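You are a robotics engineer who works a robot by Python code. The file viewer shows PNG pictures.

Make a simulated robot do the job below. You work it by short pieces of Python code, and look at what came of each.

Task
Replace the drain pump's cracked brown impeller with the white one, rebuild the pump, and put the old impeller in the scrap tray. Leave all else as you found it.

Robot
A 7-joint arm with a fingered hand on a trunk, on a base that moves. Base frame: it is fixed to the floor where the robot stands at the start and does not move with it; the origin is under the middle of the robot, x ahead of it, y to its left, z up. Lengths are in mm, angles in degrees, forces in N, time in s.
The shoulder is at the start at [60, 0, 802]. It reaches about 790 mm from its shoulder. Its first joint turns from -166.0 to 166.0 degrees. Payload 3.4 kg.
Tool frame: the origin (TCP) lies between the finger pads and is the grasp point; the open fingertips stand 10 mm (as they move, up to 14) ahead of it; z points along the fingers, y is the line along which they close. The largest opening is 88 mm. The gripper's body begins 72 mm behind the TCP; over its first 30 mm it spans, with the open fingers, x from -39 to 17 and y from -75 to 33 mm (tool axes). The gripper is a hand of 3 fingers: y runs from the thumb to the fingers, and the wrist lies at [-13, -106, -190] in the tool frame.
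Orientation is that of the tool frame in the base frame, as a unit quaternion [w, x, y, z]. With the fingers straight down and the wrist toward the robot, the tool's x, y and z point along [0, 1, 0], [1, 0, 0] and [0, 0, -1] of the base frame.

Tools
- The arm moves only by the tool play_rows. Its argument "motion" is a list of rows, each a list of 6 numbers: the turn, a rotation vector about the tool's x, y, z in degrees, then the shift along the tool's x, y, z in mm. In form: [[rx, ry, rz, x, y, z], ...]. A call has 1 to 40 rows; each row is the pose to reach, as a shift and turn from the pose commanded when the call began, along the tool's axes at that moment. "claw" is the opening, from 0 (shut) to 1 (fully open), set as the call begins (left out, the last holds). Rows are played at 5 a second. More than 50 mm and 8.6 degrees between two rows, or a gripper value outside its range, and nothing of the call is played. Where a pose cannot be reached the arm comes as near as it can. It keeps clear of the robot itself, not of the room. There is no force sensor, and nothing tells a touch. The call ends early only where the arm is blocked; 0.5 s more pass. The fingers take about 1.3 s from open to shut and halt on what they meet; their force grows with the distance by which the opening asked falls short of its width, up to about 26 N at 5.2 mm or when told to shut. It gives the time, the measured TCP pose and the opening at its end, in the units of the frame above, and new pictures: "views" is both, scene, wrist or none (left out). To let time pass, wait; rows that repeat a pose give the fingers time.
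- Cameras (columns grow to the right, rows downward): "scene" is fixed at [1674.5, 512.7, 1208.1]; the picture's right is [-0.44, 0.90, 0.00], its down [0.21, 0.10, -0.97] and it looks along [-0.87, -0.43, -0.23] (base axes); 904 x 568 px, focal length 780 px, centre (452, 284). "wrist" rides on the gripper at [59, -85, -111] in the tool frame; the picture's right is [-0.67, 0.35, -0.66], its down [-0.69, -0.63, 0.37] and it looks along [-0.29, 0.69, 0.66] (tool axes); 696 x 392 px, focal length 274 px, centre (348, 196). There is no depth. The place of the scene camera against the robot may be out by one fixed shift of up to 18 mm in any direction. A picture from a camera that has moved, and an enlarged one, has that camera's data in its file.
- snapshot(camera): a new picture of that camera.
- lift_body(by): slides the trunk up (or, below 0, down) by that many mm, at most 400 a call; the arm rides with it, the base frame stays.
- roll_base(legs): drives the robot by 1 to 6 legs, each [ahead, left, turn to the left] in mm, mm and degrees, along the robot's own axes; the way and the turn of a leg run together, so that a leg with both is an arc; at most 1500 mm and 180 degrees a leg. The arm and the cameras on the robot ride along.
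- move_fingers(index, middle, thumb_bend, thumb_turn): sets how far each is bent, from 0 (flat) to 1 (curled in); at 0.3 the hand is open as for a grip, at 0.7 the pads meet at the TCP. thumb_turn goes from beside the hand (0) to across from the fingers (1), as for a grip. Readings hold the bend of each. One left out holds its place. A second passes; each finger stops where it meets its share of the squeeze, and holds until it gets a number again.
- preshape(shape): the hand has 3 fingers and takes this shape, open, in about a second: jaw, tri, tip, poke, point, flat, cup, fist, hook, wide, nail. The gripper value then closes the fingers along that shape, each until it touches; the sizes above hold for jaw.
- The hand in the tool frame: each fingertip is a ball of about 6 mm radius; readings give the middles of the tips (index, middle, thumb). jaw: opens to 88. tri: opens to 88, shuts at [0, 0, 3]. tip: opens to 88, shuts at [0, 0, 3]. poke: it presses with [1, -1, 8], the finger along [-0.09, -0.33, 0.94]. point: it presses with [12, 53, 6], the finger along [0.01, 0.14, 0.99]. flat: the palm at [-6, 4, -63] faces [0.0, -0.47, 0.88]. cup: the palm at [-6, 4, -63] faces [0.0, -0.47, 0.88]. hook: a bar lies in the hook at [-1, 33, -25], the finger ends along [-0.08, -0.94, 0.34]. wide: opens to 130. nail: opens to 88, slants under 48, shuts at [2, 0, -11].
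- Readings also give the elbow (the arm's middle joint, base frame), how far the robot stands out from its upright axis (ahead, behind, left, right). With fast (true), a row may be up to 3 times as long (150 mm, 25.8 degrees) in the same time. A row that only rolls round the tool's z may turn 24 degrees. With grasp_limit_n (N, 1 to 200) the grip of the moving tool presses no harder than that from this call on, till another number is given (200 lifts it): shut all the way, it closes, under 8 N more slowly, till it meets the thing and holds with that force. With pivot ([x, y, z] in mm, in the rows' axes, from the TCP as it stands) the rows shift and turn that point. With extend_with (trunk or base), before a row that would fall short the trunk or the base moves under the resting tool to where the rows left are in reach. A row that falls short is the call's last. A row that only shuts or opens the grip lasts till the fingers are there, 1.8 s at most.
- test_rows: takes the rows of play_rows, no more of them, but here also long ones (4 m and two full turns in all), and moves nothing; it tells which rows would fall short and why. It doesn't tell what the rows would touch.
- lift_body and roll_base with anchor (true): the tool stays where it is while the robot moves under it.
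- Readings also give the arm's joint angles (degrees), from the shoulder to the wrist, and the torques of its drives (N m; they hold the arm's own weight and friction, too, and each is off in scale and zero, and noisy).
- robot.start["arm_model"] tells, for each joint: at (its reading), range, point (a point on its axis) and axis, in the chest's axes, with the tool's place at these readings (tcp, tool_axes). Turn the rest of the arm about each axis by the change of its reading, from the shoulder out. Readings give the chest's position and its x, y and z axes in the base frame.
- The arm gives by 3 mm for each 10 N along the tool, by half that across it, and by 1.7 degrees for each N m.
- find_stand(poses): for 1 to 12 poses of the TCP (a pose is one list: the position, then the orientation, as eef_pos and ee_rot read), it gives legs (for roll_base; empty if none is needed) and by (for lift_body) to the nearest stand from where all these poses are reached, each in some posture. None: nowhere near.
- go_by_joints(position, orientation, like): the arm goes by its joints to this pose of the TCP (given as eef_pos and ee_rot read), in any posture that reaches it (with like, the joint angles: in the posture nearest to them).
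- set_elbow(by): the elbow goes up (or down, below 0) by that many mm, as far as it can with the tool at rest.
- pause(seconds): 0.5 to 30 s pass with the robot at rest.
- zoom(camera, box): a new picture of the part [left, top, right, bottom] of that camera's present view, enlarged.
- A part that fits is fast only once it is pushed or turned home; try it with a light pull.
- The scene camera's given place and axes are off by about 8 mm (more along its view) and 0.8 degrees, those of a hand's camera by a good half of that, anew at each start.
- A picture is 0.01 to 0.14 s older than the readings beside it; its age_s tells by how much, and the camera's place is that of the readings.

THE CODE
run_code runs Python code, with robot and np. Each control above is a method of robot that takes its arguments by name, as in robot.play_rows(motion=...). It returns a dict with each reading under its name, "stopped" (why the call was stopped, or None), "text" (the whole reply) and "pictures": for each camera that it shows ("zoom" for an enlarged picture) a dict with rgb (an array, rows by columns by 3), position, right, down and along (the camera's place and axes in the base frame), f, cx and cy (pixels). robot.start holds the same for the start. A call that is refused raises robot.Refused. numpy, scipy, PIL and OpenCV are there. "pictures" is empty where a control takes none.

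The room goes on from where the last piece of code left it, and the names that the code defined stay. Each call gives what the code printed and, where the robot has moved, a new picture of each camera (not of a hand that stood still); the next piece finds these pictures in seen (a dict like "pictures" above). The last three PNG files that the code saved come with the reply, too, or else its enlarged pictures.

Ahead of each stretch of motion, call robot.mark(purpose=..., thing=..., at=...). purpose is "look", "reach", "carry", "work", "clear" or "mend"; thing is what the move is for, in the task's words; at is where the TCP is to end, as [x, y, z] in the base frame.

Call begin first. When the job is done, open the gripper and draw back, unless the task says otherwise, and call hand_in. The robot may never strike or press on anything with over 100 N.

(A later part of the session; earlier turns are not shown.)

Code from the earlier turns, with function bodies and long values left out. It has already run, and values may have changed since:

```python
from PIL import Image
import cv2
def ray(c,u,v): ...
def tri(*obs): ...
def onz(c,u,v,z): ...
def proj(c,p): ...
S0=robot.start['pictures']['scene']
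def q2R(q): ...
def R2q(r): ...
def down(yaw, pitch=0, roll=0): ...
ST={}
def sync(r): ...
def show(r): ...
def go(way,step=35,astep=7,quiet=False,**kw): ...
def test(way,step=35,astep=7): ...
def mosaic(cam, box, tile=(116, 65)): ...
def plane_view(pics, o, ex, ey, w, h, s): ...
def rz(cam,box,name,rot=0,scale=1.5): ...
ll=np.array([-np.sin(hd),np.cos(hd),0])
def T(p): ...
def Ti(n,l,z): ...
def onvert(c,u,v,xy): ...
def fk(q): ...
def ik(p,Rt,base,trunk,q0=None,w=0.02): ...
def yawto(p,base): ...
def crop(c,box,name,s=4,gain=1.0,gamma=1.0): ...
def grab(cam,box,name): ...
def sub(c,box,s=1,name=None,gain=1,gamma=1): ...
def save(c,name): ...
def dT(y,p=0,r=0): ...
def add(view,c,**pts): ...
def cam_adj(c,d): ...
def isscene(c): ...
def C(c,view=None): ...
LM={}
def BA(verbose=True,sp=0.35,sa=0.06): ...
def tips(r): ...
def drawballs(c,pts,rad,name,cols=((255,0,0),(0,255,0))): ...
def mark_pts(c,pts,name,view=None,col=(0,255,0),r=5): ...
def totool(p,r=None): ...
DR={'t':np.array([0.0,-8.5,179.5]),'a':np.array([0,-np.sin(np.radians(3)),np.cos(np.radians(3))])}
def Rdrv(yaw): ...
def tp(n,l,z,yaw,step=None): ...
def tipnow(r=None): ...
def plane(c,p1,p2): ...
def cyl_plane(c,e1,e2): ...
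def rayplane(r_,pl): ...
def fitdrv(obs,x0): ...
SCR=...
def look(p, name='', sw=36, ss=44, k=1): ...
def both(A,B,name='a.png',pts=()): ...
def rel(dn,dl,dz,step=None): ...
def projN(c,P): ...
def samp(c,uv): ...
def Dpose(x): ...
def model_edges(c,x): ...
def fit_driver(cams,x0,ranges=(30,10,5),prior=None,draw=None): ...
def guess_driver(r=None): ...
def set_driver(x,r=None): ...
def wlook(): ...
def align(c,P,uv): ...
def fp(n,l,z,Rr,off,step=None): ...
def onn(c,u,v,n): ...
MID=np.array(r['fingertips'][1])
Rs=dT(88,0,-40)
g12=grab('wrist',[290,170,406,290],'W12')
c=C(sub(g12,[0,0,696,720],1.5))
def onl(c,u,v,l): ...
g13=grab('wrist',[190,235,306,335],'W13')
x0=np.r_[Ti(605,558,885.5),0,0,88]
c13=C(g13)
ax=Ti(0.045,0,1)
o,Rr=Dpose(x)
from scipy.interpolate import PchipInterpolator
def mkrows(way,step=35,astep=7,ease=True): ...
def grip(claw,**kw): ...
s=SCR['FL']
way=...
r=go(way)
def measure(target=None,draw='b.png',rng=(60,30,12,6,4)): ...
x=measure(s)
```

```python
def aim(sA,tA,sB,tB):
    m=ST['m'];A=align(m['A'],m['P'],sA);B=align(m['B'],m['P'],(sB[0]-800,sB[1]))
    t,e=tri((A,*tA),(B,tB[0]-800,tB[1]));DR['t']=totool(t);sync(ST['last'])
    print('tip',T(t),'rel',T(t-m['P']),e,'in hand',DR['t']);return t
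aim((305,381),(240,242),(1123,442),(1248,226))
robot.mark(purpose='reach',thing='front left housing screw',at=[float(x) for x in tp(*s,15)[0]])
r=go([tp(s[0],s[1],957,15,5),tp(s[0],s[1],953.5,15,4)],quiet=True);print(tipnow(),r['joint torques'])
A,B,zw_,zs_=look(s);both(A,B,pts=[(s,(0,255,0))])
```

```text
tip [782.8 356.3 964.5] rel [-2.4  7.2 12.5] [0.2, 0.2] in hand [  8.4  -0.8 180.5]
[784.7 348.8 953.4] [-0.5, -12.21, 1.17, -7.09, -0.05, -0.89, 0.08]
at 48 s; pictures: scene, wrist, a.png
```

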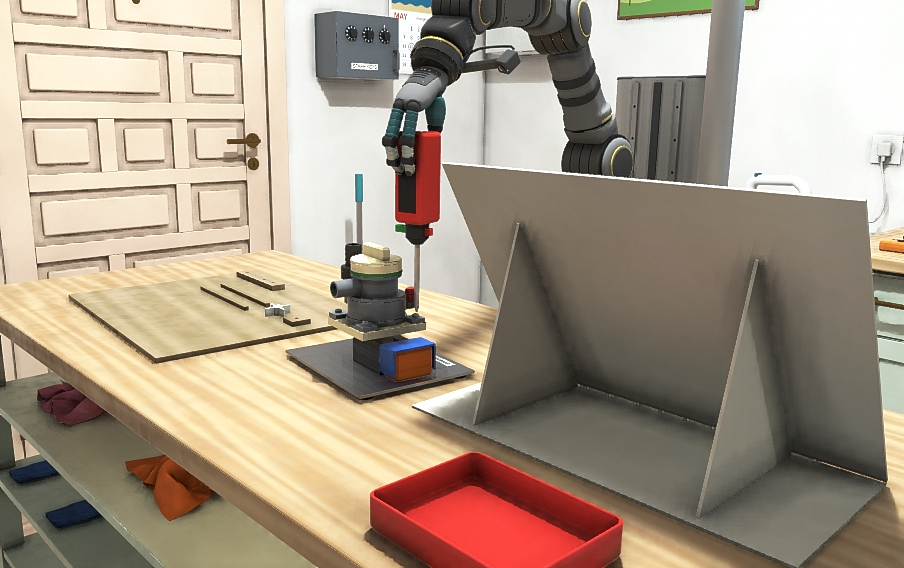

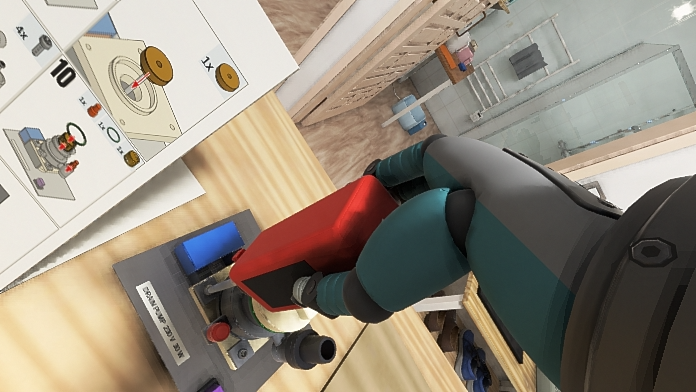

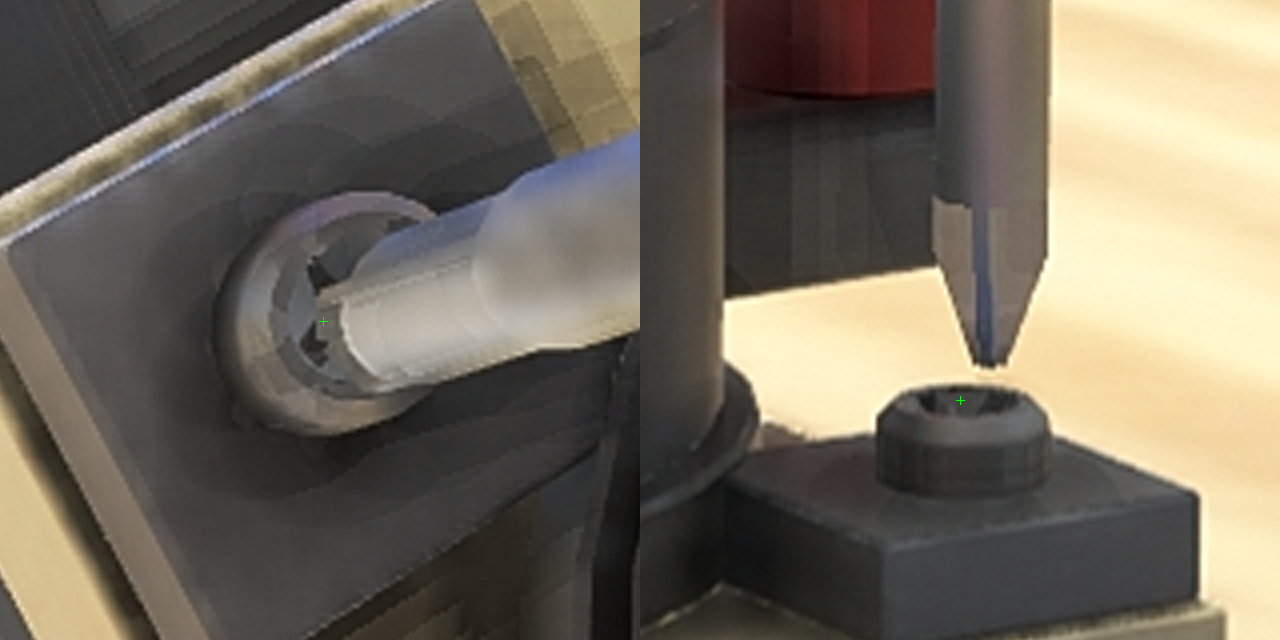

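```python
robot.mark(purpose='work',thing='front left housing screw',at=[float(x) for x in rel(2,0.5,-12.5)[0]])
zc=ST['p'][2]
r=go([rel(2.0,0.5,-1,2.3),rel(2.0,0.5,-12.5,4)]);print(tipnow(),r['fingertips'])
A,B,zw_,zs_=look(s+[0,0,3]);both(A,B,pts=[(s,(0,255,0))])
```

```text
{'stopped': None, 'clock': 49.7, 'eef_pos': [858.5, 58.8, 1130.5], 'ee_rot': [0.021, 0.737, 0.675, -0.015], 'width': 29.3, 'bend': [0.56, 0.56, 0.55, 1.0], 'joint angles': [-0.2, 24.6, 17.9, 75.5, -12.8, 43.7, 4.1], 'joint torques': [-0.42, -4.29, 0.5, -1.24, -0.09, 0.69, -0.02], 'robot x, y, heading': [251.4, 139.5, -20.4], 'trunk travel left (down, up)': [-583.0, 7.0], 'elbow': [441.0, 80.5, 1333.7]}
err [-0.3 -0.2  8.8] [-0.3 -0.2 -0. ]
[787.9 348.5 949.8] [[6.7, 21.5, 3.3], [-8.5, 21.4, 3.5], [0.7, -27.3, 2.6]]
at 51 s; pictures: scene, wrist, a.png
```

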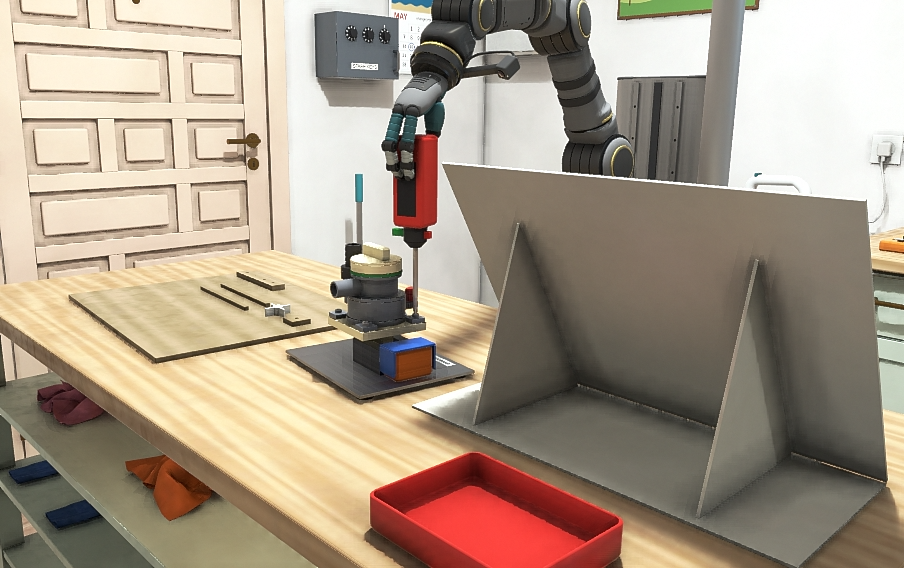

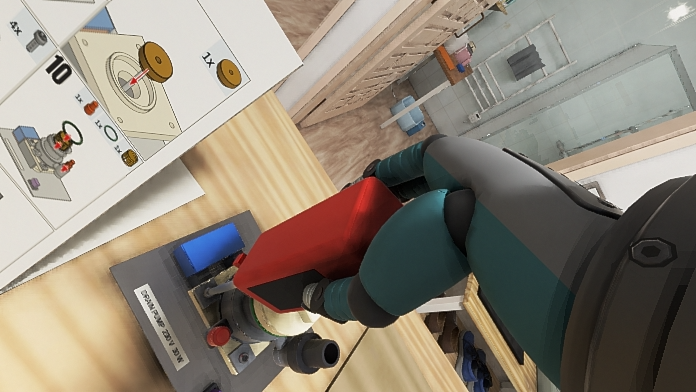

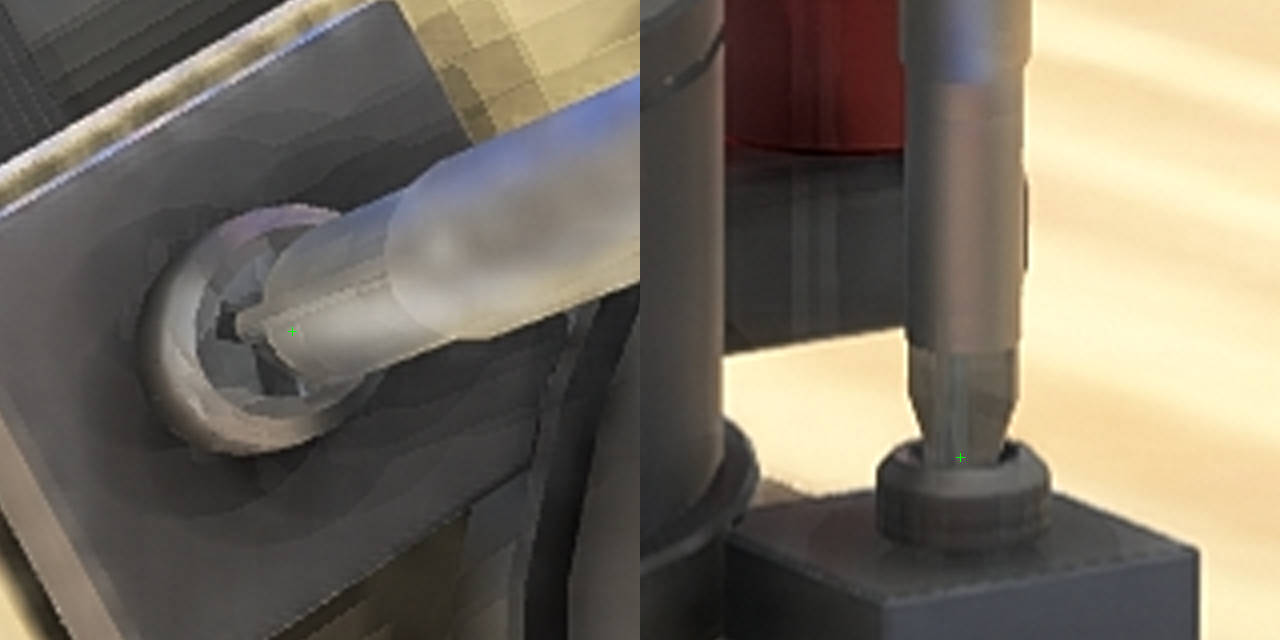

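```python
r=robot.pause(seconds=1.0);ST['last']=r;show(r);print(tipnow(),r['fingertips'])
A,B,zw_,zs_=look(s+[0,0,3]);both(A,B,pts=[(s,(0,255,0))])
z=robot.zoom(camera='scene',box=[340,120,490,260])
```

```text
{'stopped': None, 'clock': 54.8, 'eef_pos': [859.7, 59.6, 1132.4], 'ee_rot': [0.021, 0.737, 0.675, -0.015], 'width': 29.9, 'bend': [0.56, 0.57, 0.57, 1.0], 'joint angles': [-0.3, 24.6, 17.9, 75.2, -12.8, 44.0, 4.1], 'joint torques': [-0.2, -2.83, 0.34, 0.25, -0.05, 0.89, -0.06], 'robot x, y, heading': [251.4, 139.5, -20.4], 'trunk travel left (down, up)': [-583.0, 7.0], 'elbow': [440.1, 82.2, 1333.1]}
[788.7 349.6 951.7] [[4.1, 20.8, 3.1], [-8.5, 21.4, 3.5], [-2.3, -27.0, 2.4]]
at 57 s; pictures: scene, wrist, a.png
```

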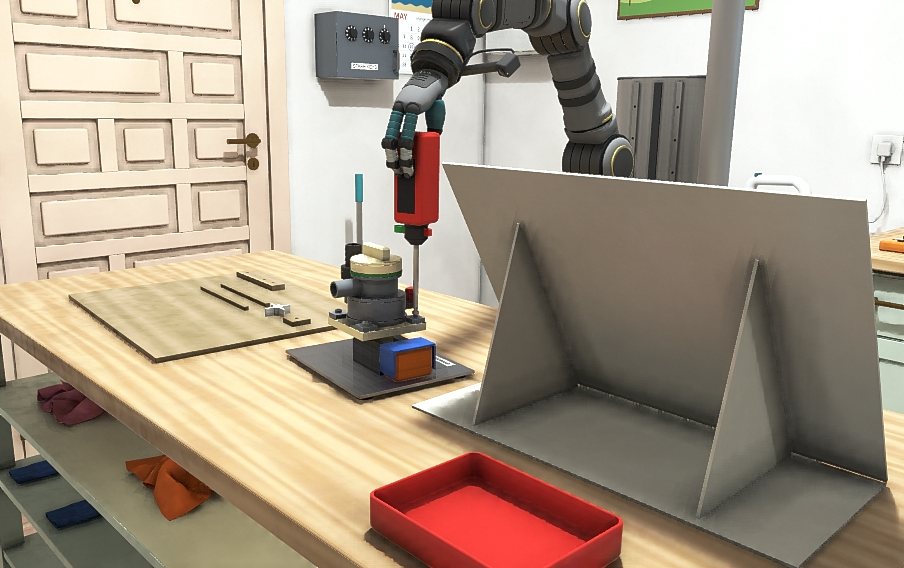

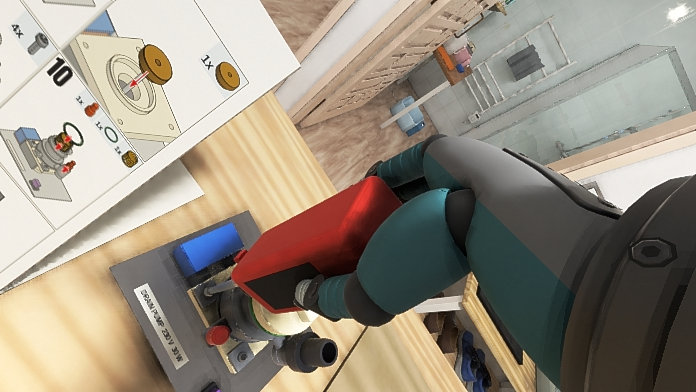

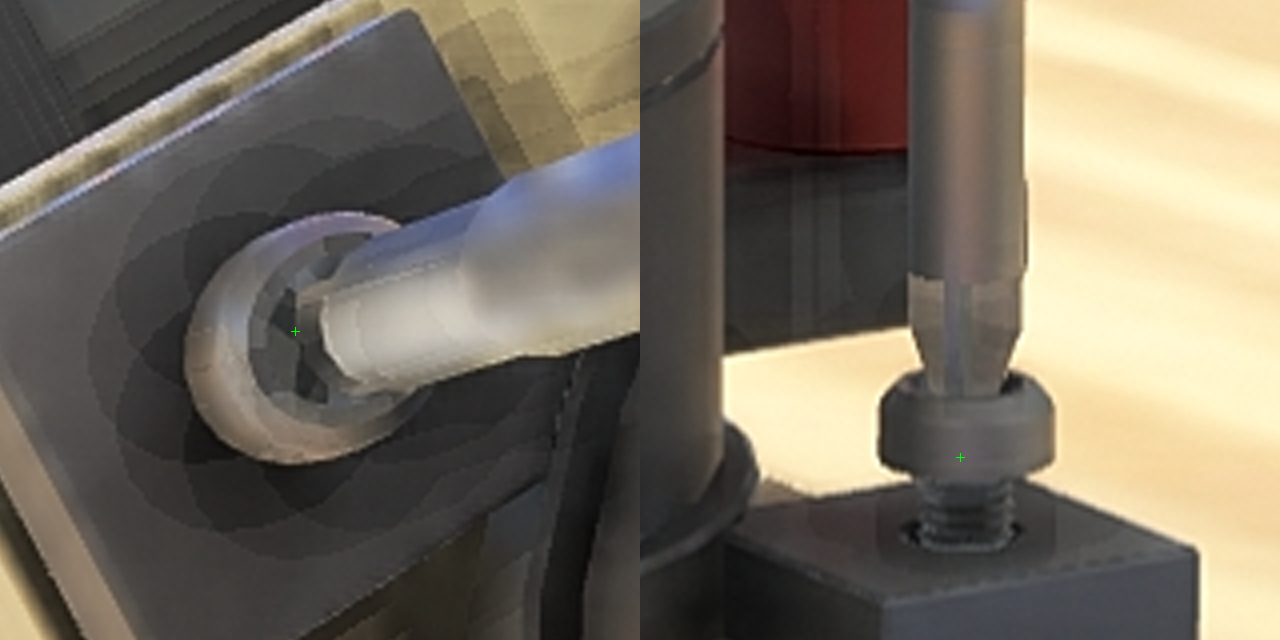

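```python
def sview(p,name='a.png',h=150):
    P=Ti(*p);u,v=proj(C(S0),P);x0=int(round(u-75));y0=int(round(v-47))
    z=robot.zoom(camera='scene',box=[x0,y0,x0+150,y0+94])['pictures']['zoom']
    u,v=proj(C(z),P);B=sub(z,[int(u)-80,int(v)-h,int(u)+80,int(v)+50],4);im=B['rgb'].copy()
    for dz in range(0,26,5):
        uu,vv=proj(C(B),P+[0,0,dz]);cv2.line(im,(int(uu)+130,int(vv)),(int(uu)+170,int(vv)),(0,160,0),1);cv2.putText(im,str(dz),(int(uu)+175,int(vv)+5),0,0.6,(0,120,0),1)
    Image.fromarray(im).save(name);return B
r=go([rel(0,0,4,1)],quiet=True);print(r['clock'],tipnow(),r['joint torques'],r['fingertips'])
B=sview(s)
```

```text
61.1 [788.6 350.1 952. ] [-0.52, -5.99, 0.57, -2.18, -0.09, 0.31, 0.0] [[7.6, 21.3, 3.0], [-8.5, 21.4, 3.5], [-0.7, -28.6, 2.5]]
at 62 s; pictures: scene, wrist, a.png
```

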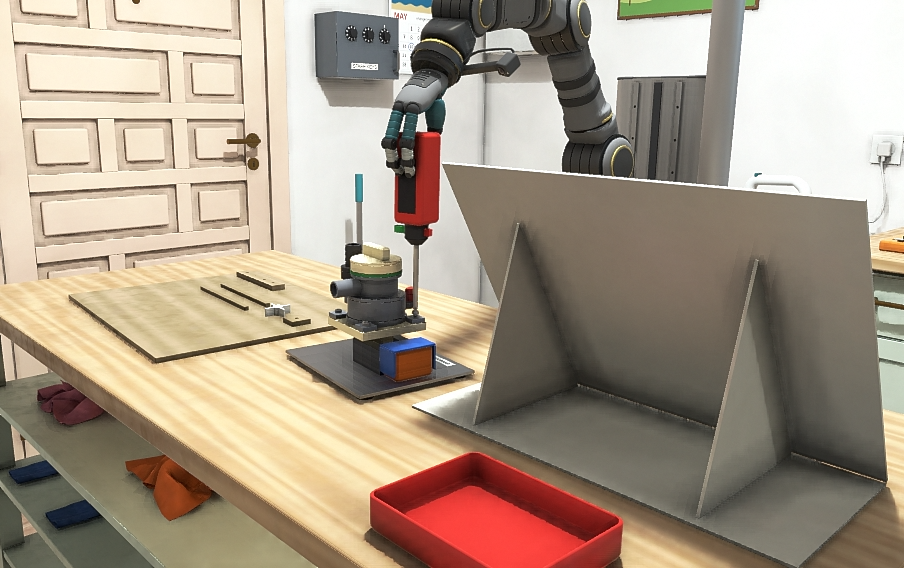

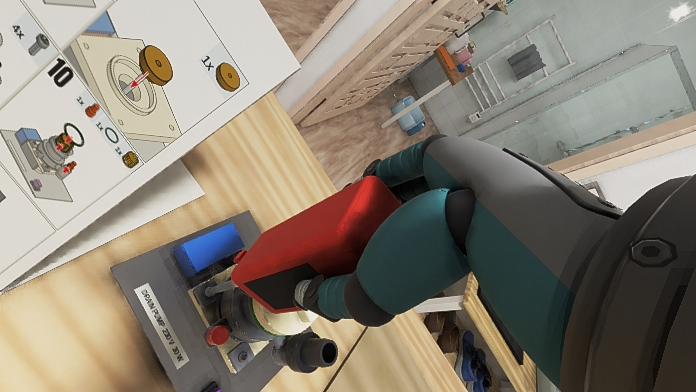

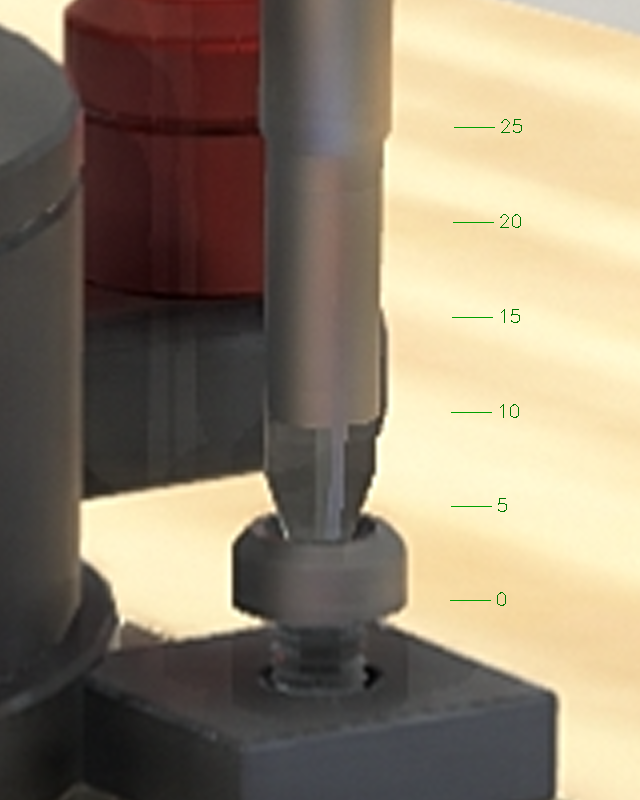

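```python
robot.mark(purpose='carry',thing='front left housing screw',at=[float(x) for x in rel(0,0,30)[0]])
r=go([rel(0,0,10,4),rel(0,0,30,6)],quiet=True);print(r['clock'],tipnow(),r['joint torques'],r['fingertips'])
B=sview(s+[0,0,5],'b.png',160)
x=measure(s+[0,0,15])
```

```text
63.8 [787.7 349.3 975.7] [-0.62, -11.87, 1.31, -7.74, -0.08, -0.76, 0.1] [[6.1, 21.4, 3.2], [-9.6, 19.3, 3.1], [1.5, -27.2, 2.0]]
driver fit: tip [787.1 347.  975.9] lean [-0.5  1. ] yaw 10.4 n 108 inl 91
in hand [  6.4  -2.  180.4] [ 1.6  0.2 57.3] -4.7
at 64 s; pictures: scene, wrist, b.png, a.png
```

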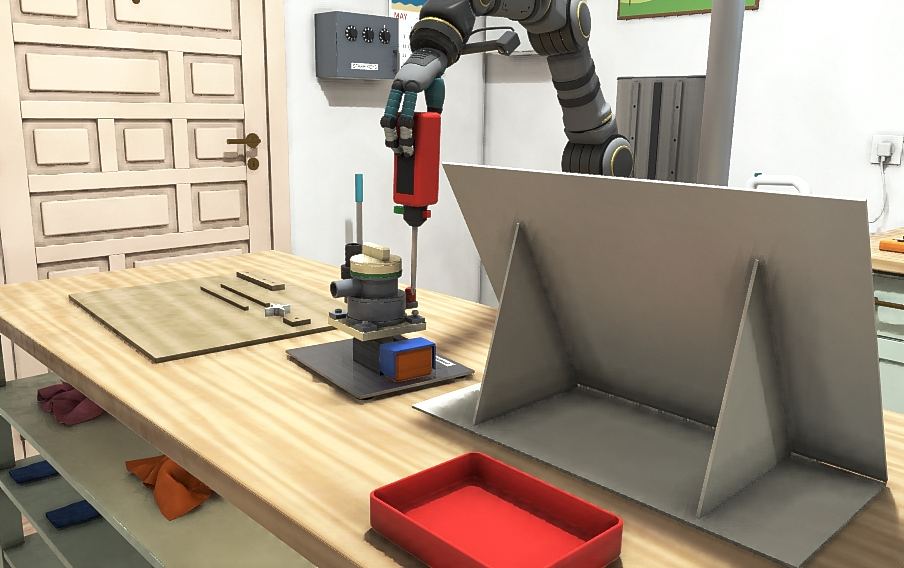

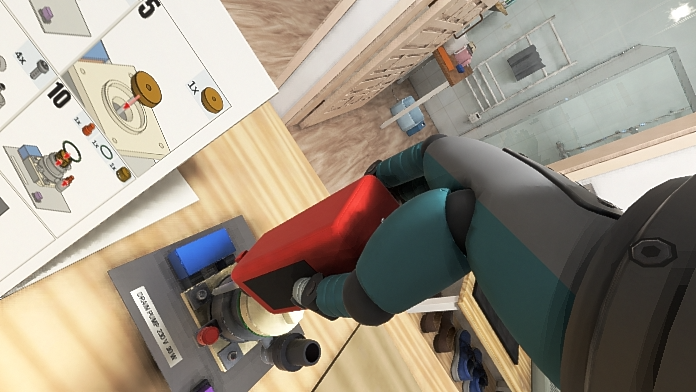

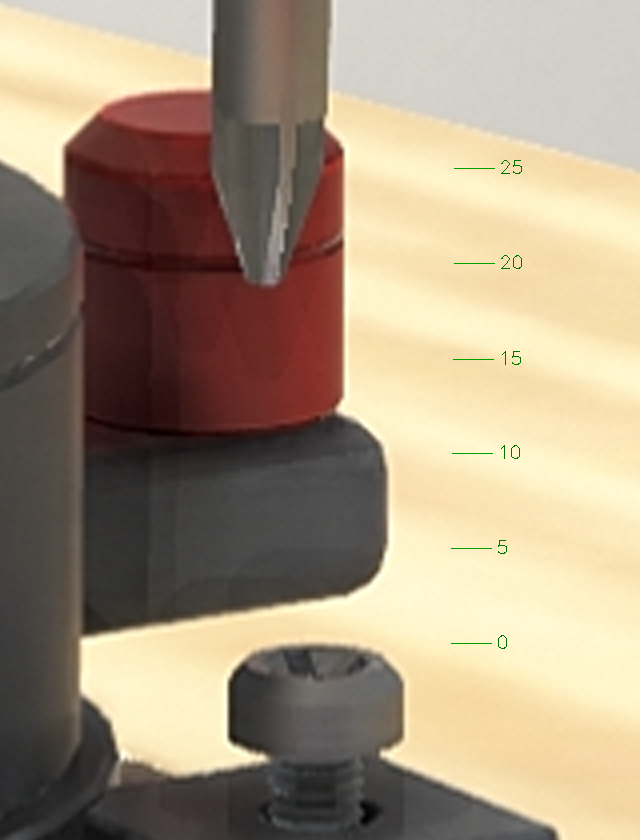

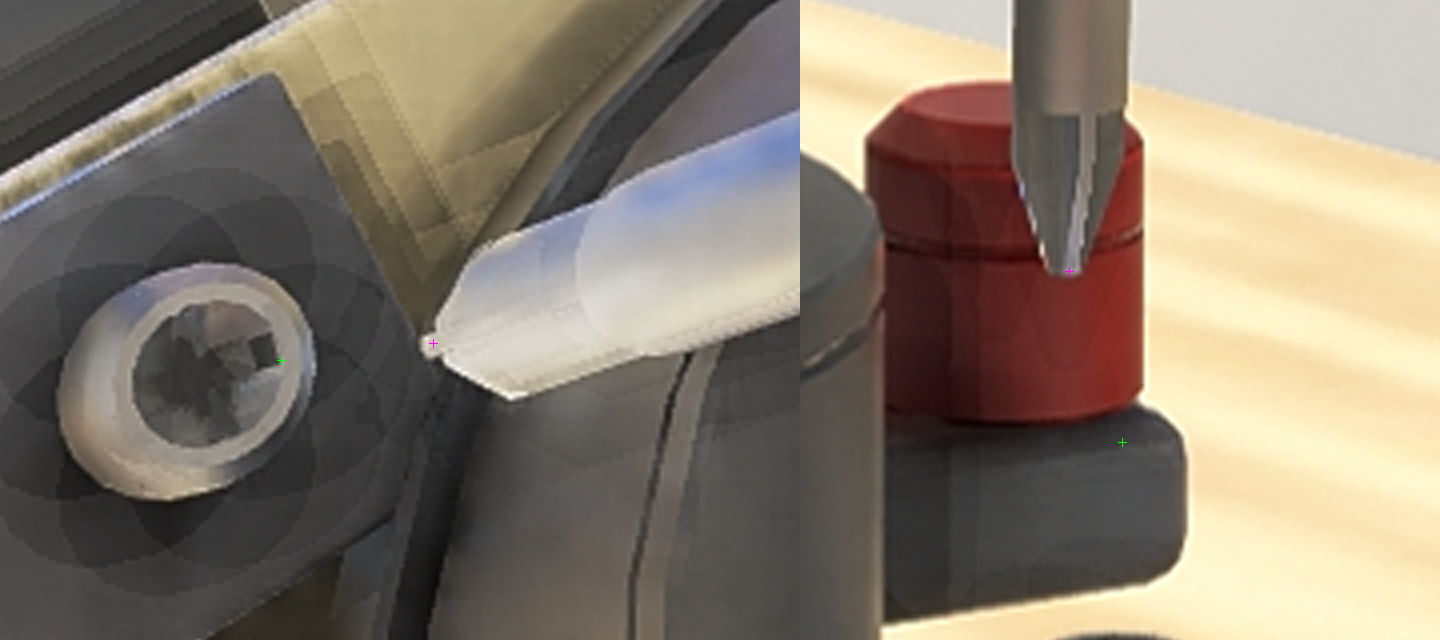

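```python
sync(ST['last']);s=SCR['FR']
way=[tp(777,338,986,14,16),tp(767,315,989,12,22),tp(769,289,982,10,22),tp(s[0]-1,s[1]-1,968,10,15),tp(s[0]-1,s[1]-1,959,10,10)]
robot.mark(purpose='reach',thing='front right housing screw',at=[float(x) for x in way[-1][0]])
r=go(way,quiet=True);print(tipnow(),r['fingertips'],r['joint torques'])
x=measure(s)
```

```text
[774.7 278.9 957.5] [[6.1, 21.4, 3.2], [-9.2, 20.7, 3.6], [-1.7, -26.9, 1.8]] [-0.75, -10.81, 1.04, -7.68, -0.04, -0.92, 0.12]
driver fit: tip [774.  276.2 959. ] lean [0.6 0.3] yaw 8.7 n 90 inl 76
in hand [  3.8  -3.2 179. ] [ 1.4 -0.6 57.3] -1.4
at 66 s; pictures: scene, wrist, a.png
```

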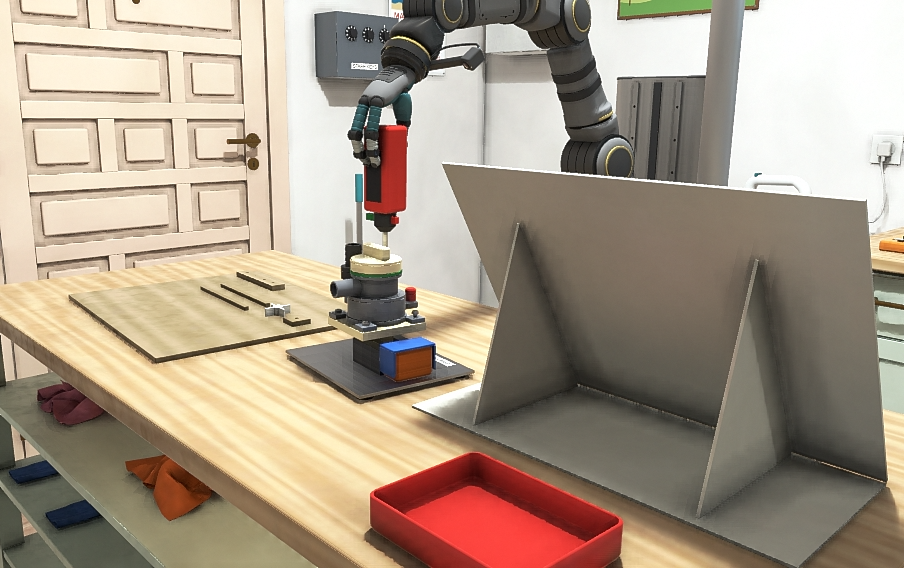

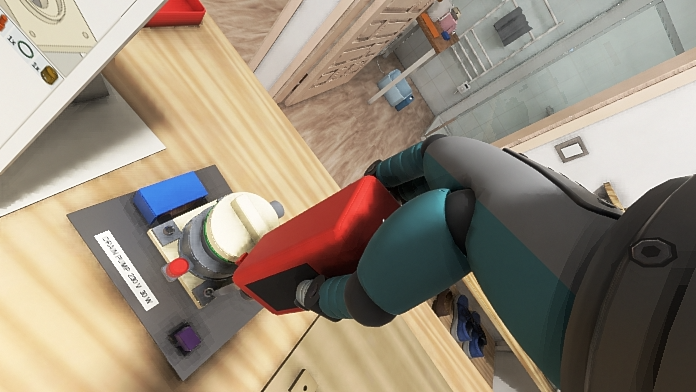

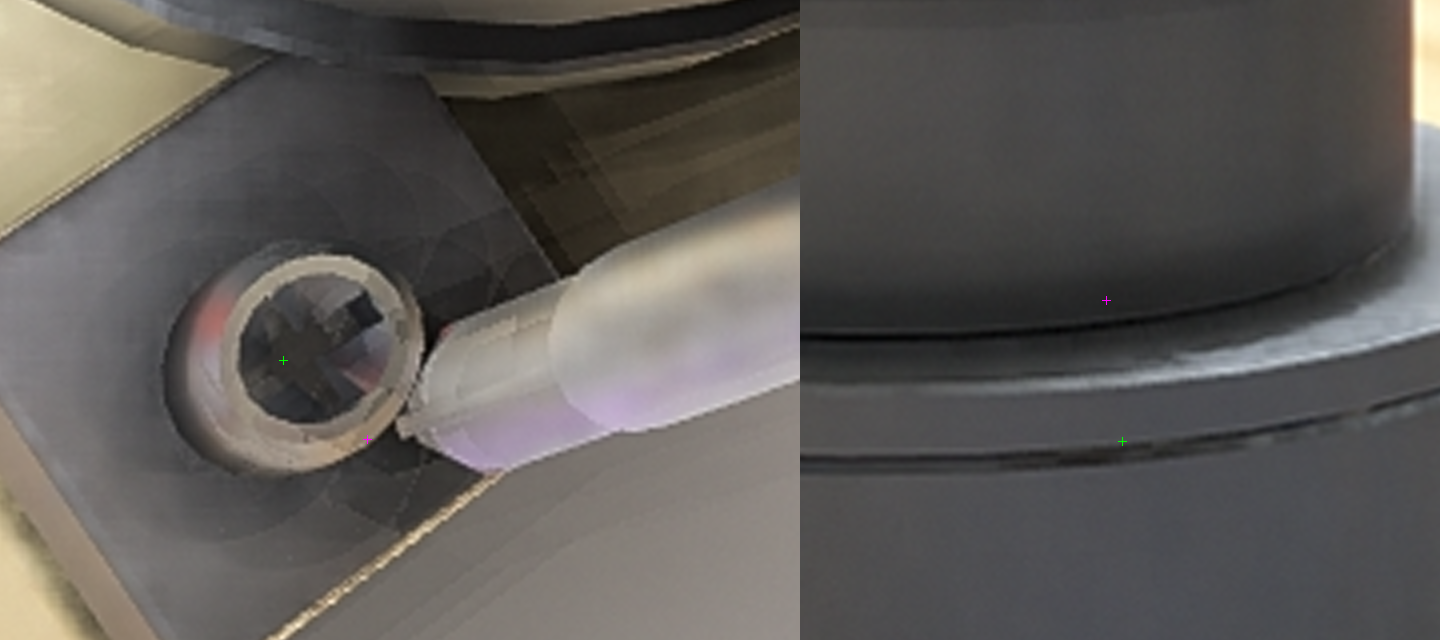

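```python
ztray=robot.zoom(camera='wrist',box=[110,0,226,65])['pictures']['zoom'];save(ztray,'c.png')
def aimw(sA,tA,z=None):
    m=ST['m'];A=align(m['A'],m['P'],sA);z=m['x'][2] if z is None else z
    t=onz(A,*tA,z);DR['t']=totool(t);sync(ST['last']);d=T(m['P']-t)
    print('tip',T(t),'to go',d,'in hand',DR['t']);return d
def rows_rel(lst):
    # explicit rows, bench-frame shifts from the commanded pose
    rows=[[0,0,0]+[float(a) for a in ST['R'].inv().apply(Ti(*d))] for d in lst]
    r=robot.play_rows(motion=rows)
    if r['stopped']: print('STOPPED',r['text']);sync(r)
    else: ST['p']=ST['p']+Ti(*lst[-1]);ST['last']=r
    print('t',r['clock'],'tip',tipnow(),'err',T(np.array(r['eef_pos'])-ST['p']),r['joint torques'],r['fingertips']);return r
def unscrew(d,name,depth=10.5,hold=19):
    dn,dl,dz=d
    L=[(dn*.6,dl*.6,(dz+3)*.4),(dn,dl,dz+3),(dn,dl,dz+1),(dn,dl,dz-2),(dn,dl,dz-6),(dn,dl,dz-depth)]
    L+=[(dn,dl,dz-depth+3.0*max(0,(k-6))/(hold-7)) for k in range(hold)]
    robot.mark(purpose='work',thing=name,at=[float(x) for x in ST['p']+Ti(*L[-1])])
    return rows_rel(L)
d=aimw((315,348),(410,423),958.5)
r=unscrew(d,'front right housing screw')
A,B,zw_,zs_=look(s+[0,0,2]);both(A,B,pts=[(s,(0,255,0))])
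```

```text
tip [774.6 275.9 958.5] to go [ 1.2  3.9 -6.5] in hand [  3.4  -2.7 179.5]
t 70.6 tip [778.  279.  951.5] err [ 0.3 -0.5  7. ] [-0.23, -3.87, 0.47, -1.5, -0.11, 0.63, -0.03] [[6.1, 21.4, 3.2], [-9.2, 20.7, 3.6], [0.0, -27.1, 2.1]]
at 72 s; pictures: scene, wrist, c.png, a.png
```

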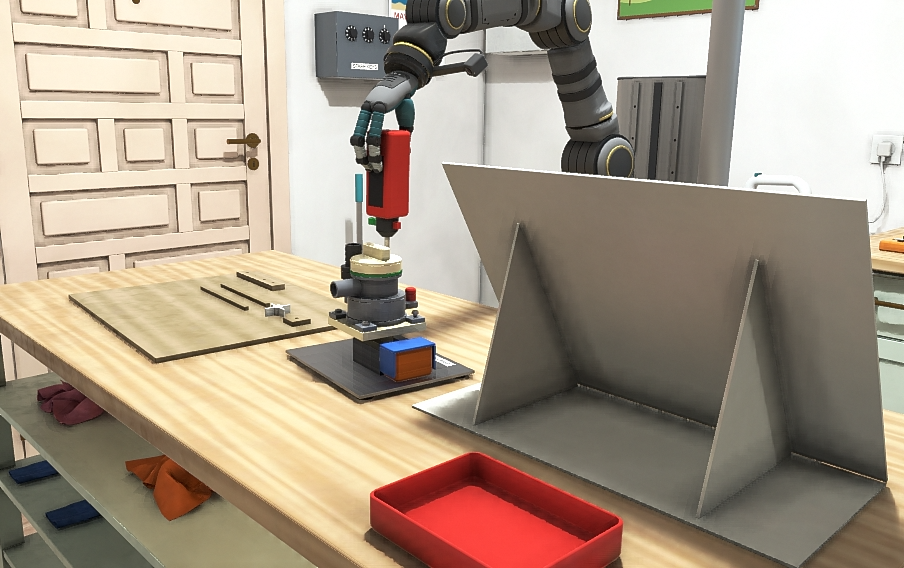

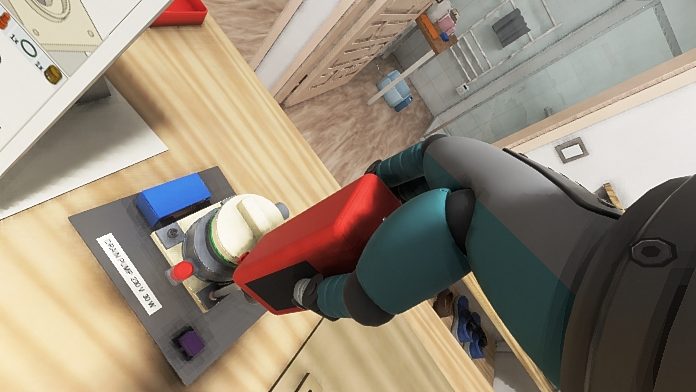

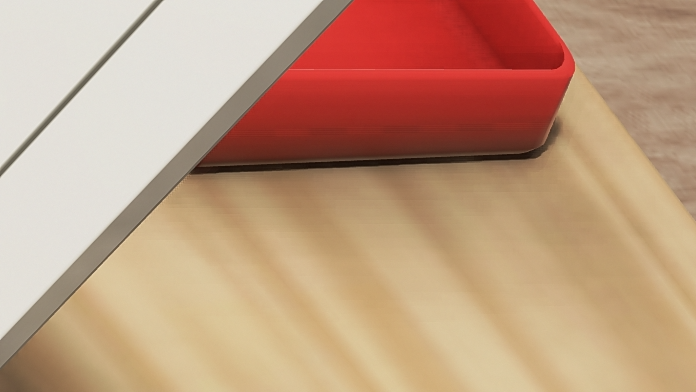

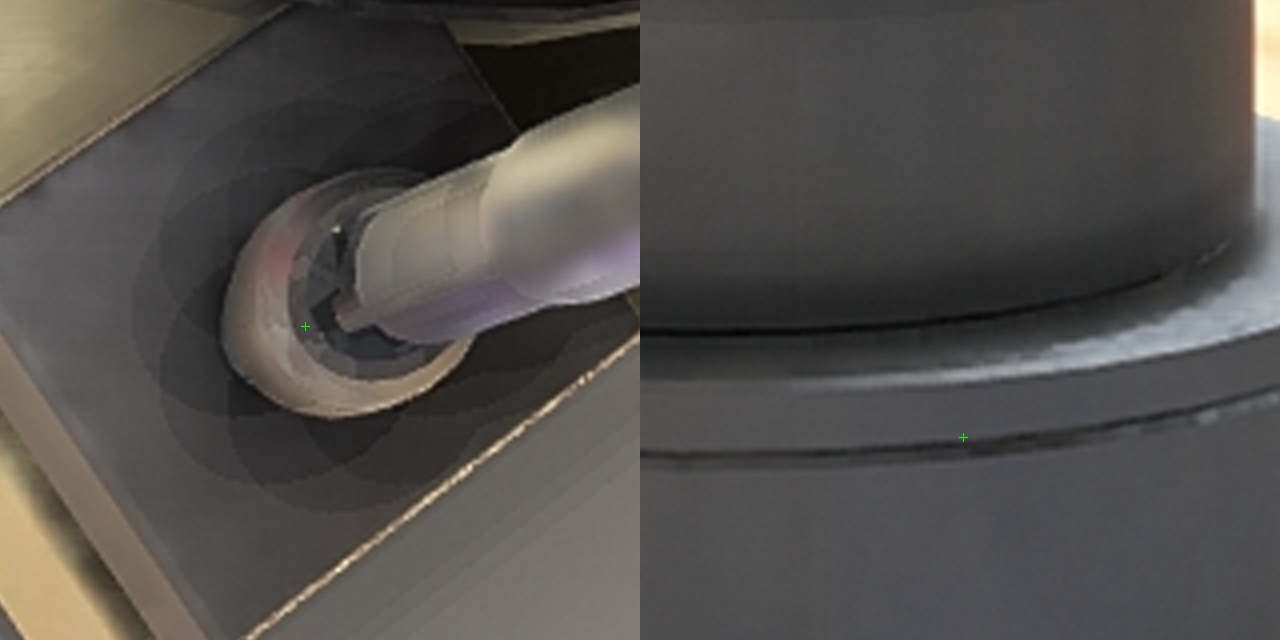

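```python
robot.mark(purpose='clear',thing='front right housing screw',at=[float(x) for x in rel(0,0,22)[0]])
r=rows_rel([(0,0,4),(0,0,8),(0,0,12),(0,0,17),(0,0,22)])
x=measure(s+[0,0,3.7])
```

```text
t 73.9 tip [776.1 278.9 966.8] err [-0.  -0.8  0.3] [0.05, -10.94, 0.99, -7.34, 0.12, -0.88, 0.04] [[6.1, 21.4, 3.2], [-9.2, 20.7, 3.6], [0.0, -27.1, 2.1]]
driver fit: tip [774.9 280.2 967.3] lean [0.  0.1] yaw 6.4 n 89 inl 68
in hand [  4.9  -3.7 178.9] [ 1.5 -0.2 57.3] -3.7
at 74 s; pictures: scene, wrist, a.png
```

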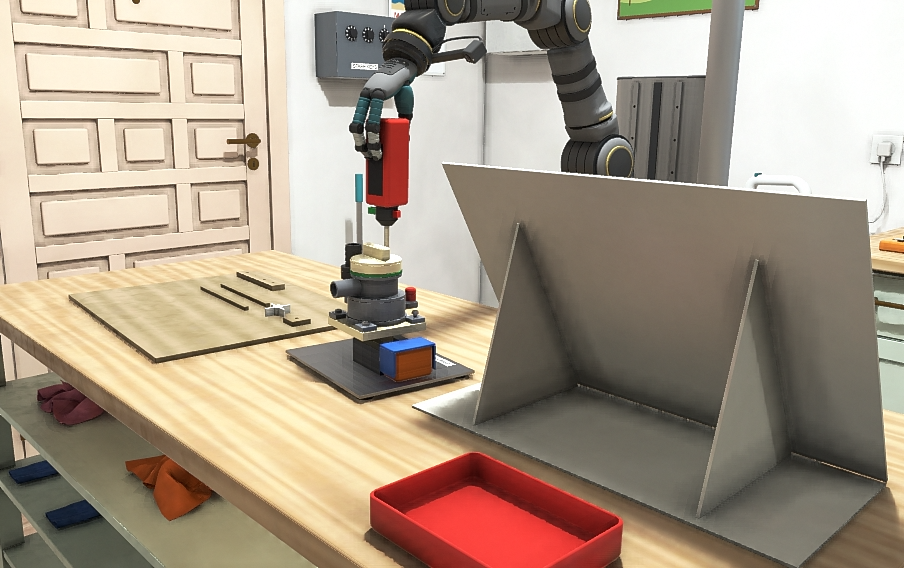

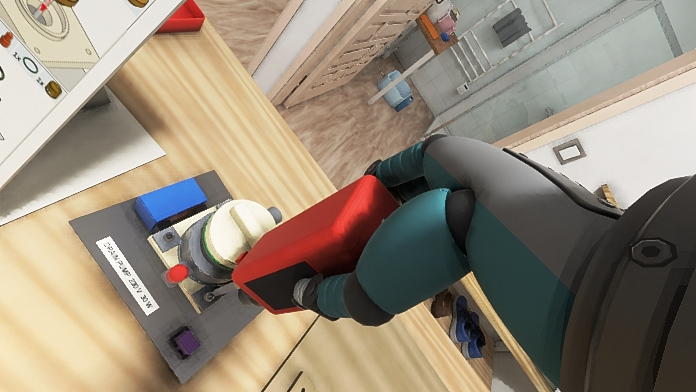

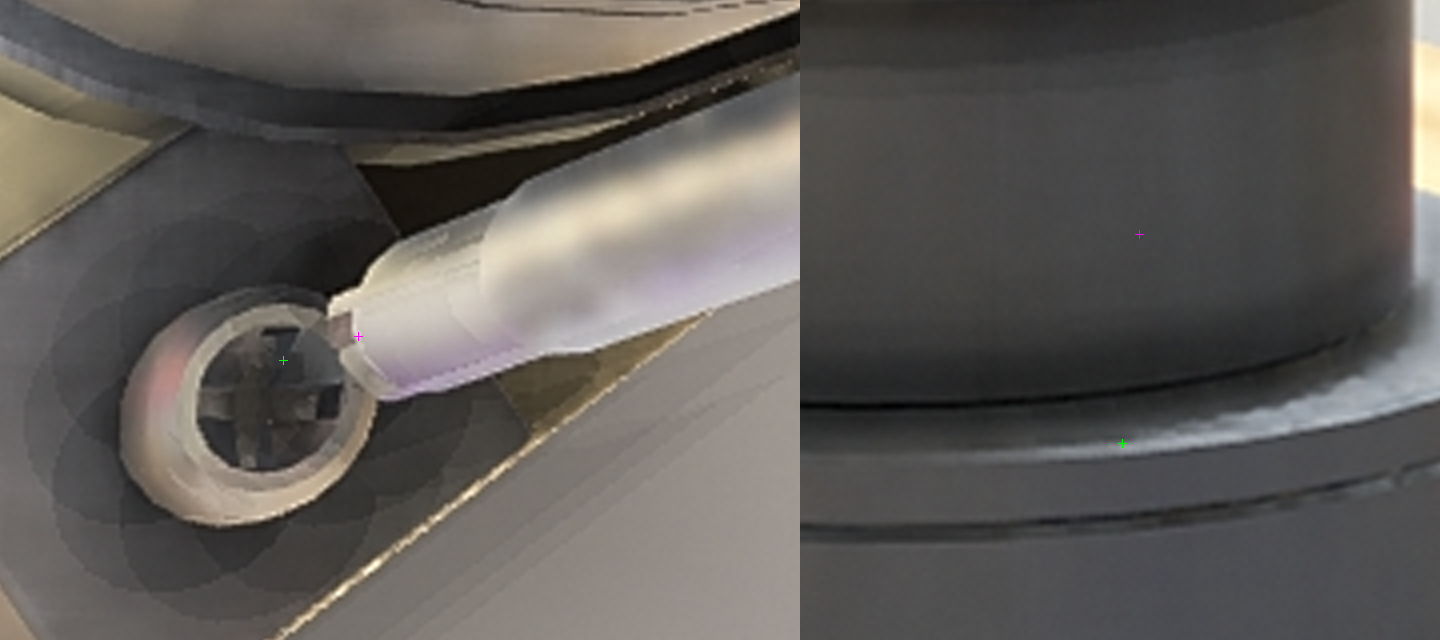

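```python
sync(ST['last']);s=SCR['BR'];print(T(LM['hose']))
way=[tp(772,255,972,13,22),tp(785,228,974,19,25),tp(812,220,974,26,25),tp(840,238,972,32,22),tp(s[0]+1,s[1]-5,965,35,18),tp(s[0]+1,s[1]-1.5,959,35,8)]
test(way)
robot.mark(purpose='reach',thing='back right housing screw',at=[float(x) for x in way[-1][0]])
r=go(way,quiet=True);print(tipnow(),r['fingertips'],r['joint torques'],r['joint angles'])
x=measure(s)
```

```text
[ 807.1  252.1 1028. ]
9 every row is in reach
fingertips at the last pose, as now bent (base frame): [[910.0, -24.0, 1134.0], [914.0, -39.0, 1135.0], [865.0, -42.0, 1135.0]]
[846.6 269.1 958.5] [[6.1, 21.4, 3.2], [-9.2, 20.7, 3.6], [0.0, -27.1, 2.1]] [0.19, -15.67, 2.15, -6.63, 0.47, -0.74, 0.04] [9.5, 48.2, 22.6, 37.1, 2.2, 64.6, -34.7]
driver fit: tip [847.4 268.9 957.7] lean [0.1 0.3] yaw 32.0 n 100 inl 85
in hand [  4.4  -3.  179.6] [ 1.1 -0.  57.3] -2.9
at 76 s; pictures: scene, wrist, a.png
```

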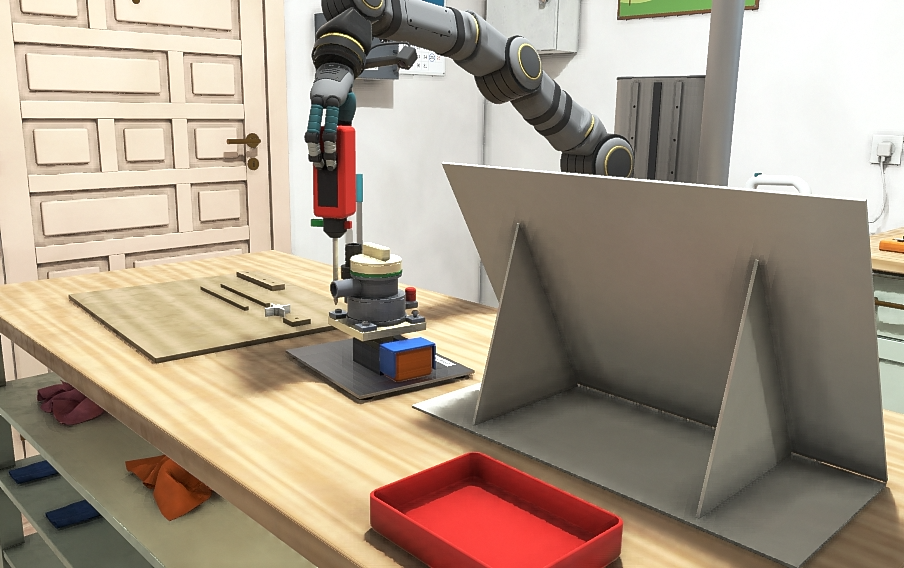

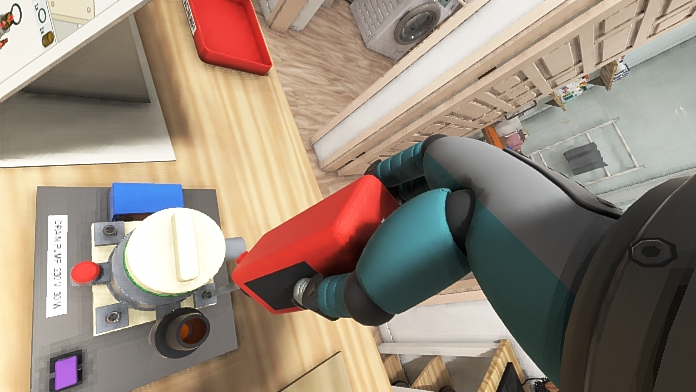

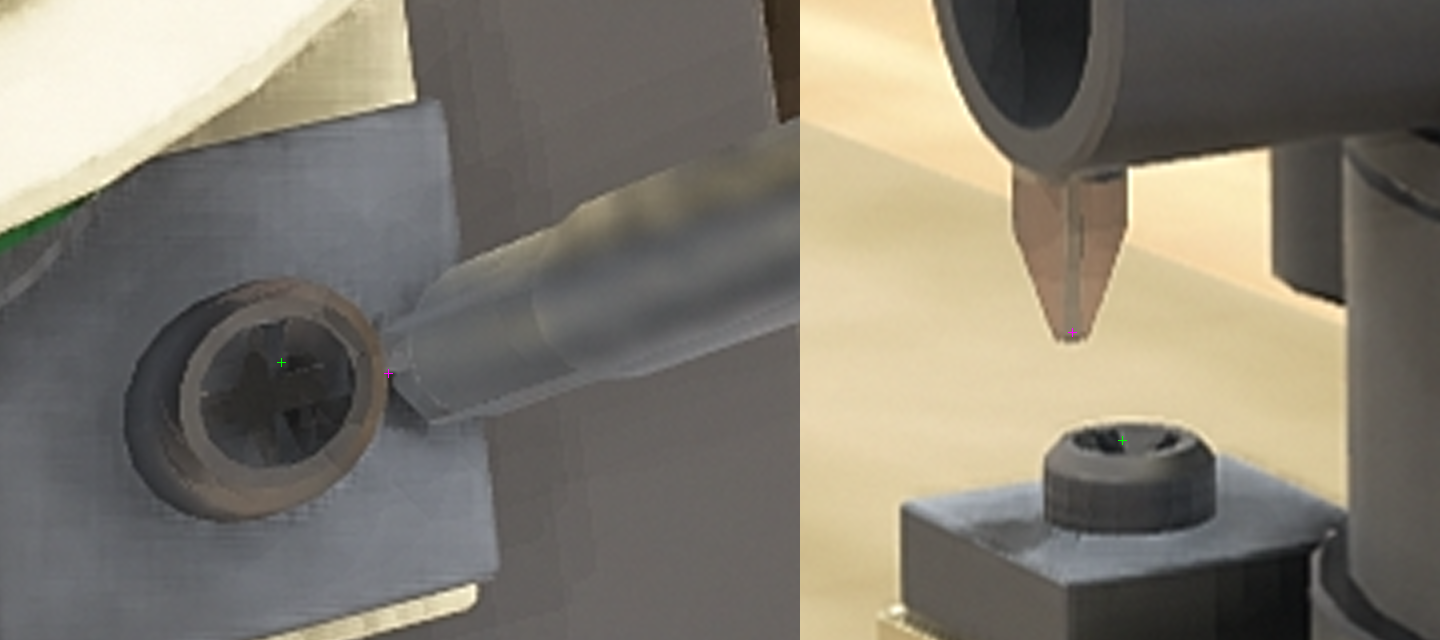

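```python
g14=grab('wrist',[20,0,290,392],'W14')
zt=robot.zoom(camera='wrist',box=[170,0,286,80])['pictures']['zoom'];save(zt,'c.png')
def aim2(sA,tA,sB,tB):
    m=ST['m'];t=aim(sA,tA,sB,tB);return T(m['P']-t)
d=aim2((277,391),(397,372),(1129,439),(1071,340))
r=unscrew(d,'back right housing screw')
A,B,zw_,zs_=look(s+[0,0,2]);both(A,B,pts=[(s,(0,255,0))])
```

```text
tip [848.3 269.8 957.6] rel [ 2.7 -1.   5.6] [0.1, 0.1] in hand [  4.5  -1.8 179.8]
t 81.2 tip [845.3 271.5 951.6] err [-1.7  1.1  7.2] [-0.04, -8.29, 0.65, -2.11, -0.26, 0.31, -0.05] [[3.5, 21.4, 2.8], [-9.2, 20.7, 3.6], [-0.9, -26.5, 1.8]]
at 82 s; pictures: scene, wrist, c.png, a.png
```

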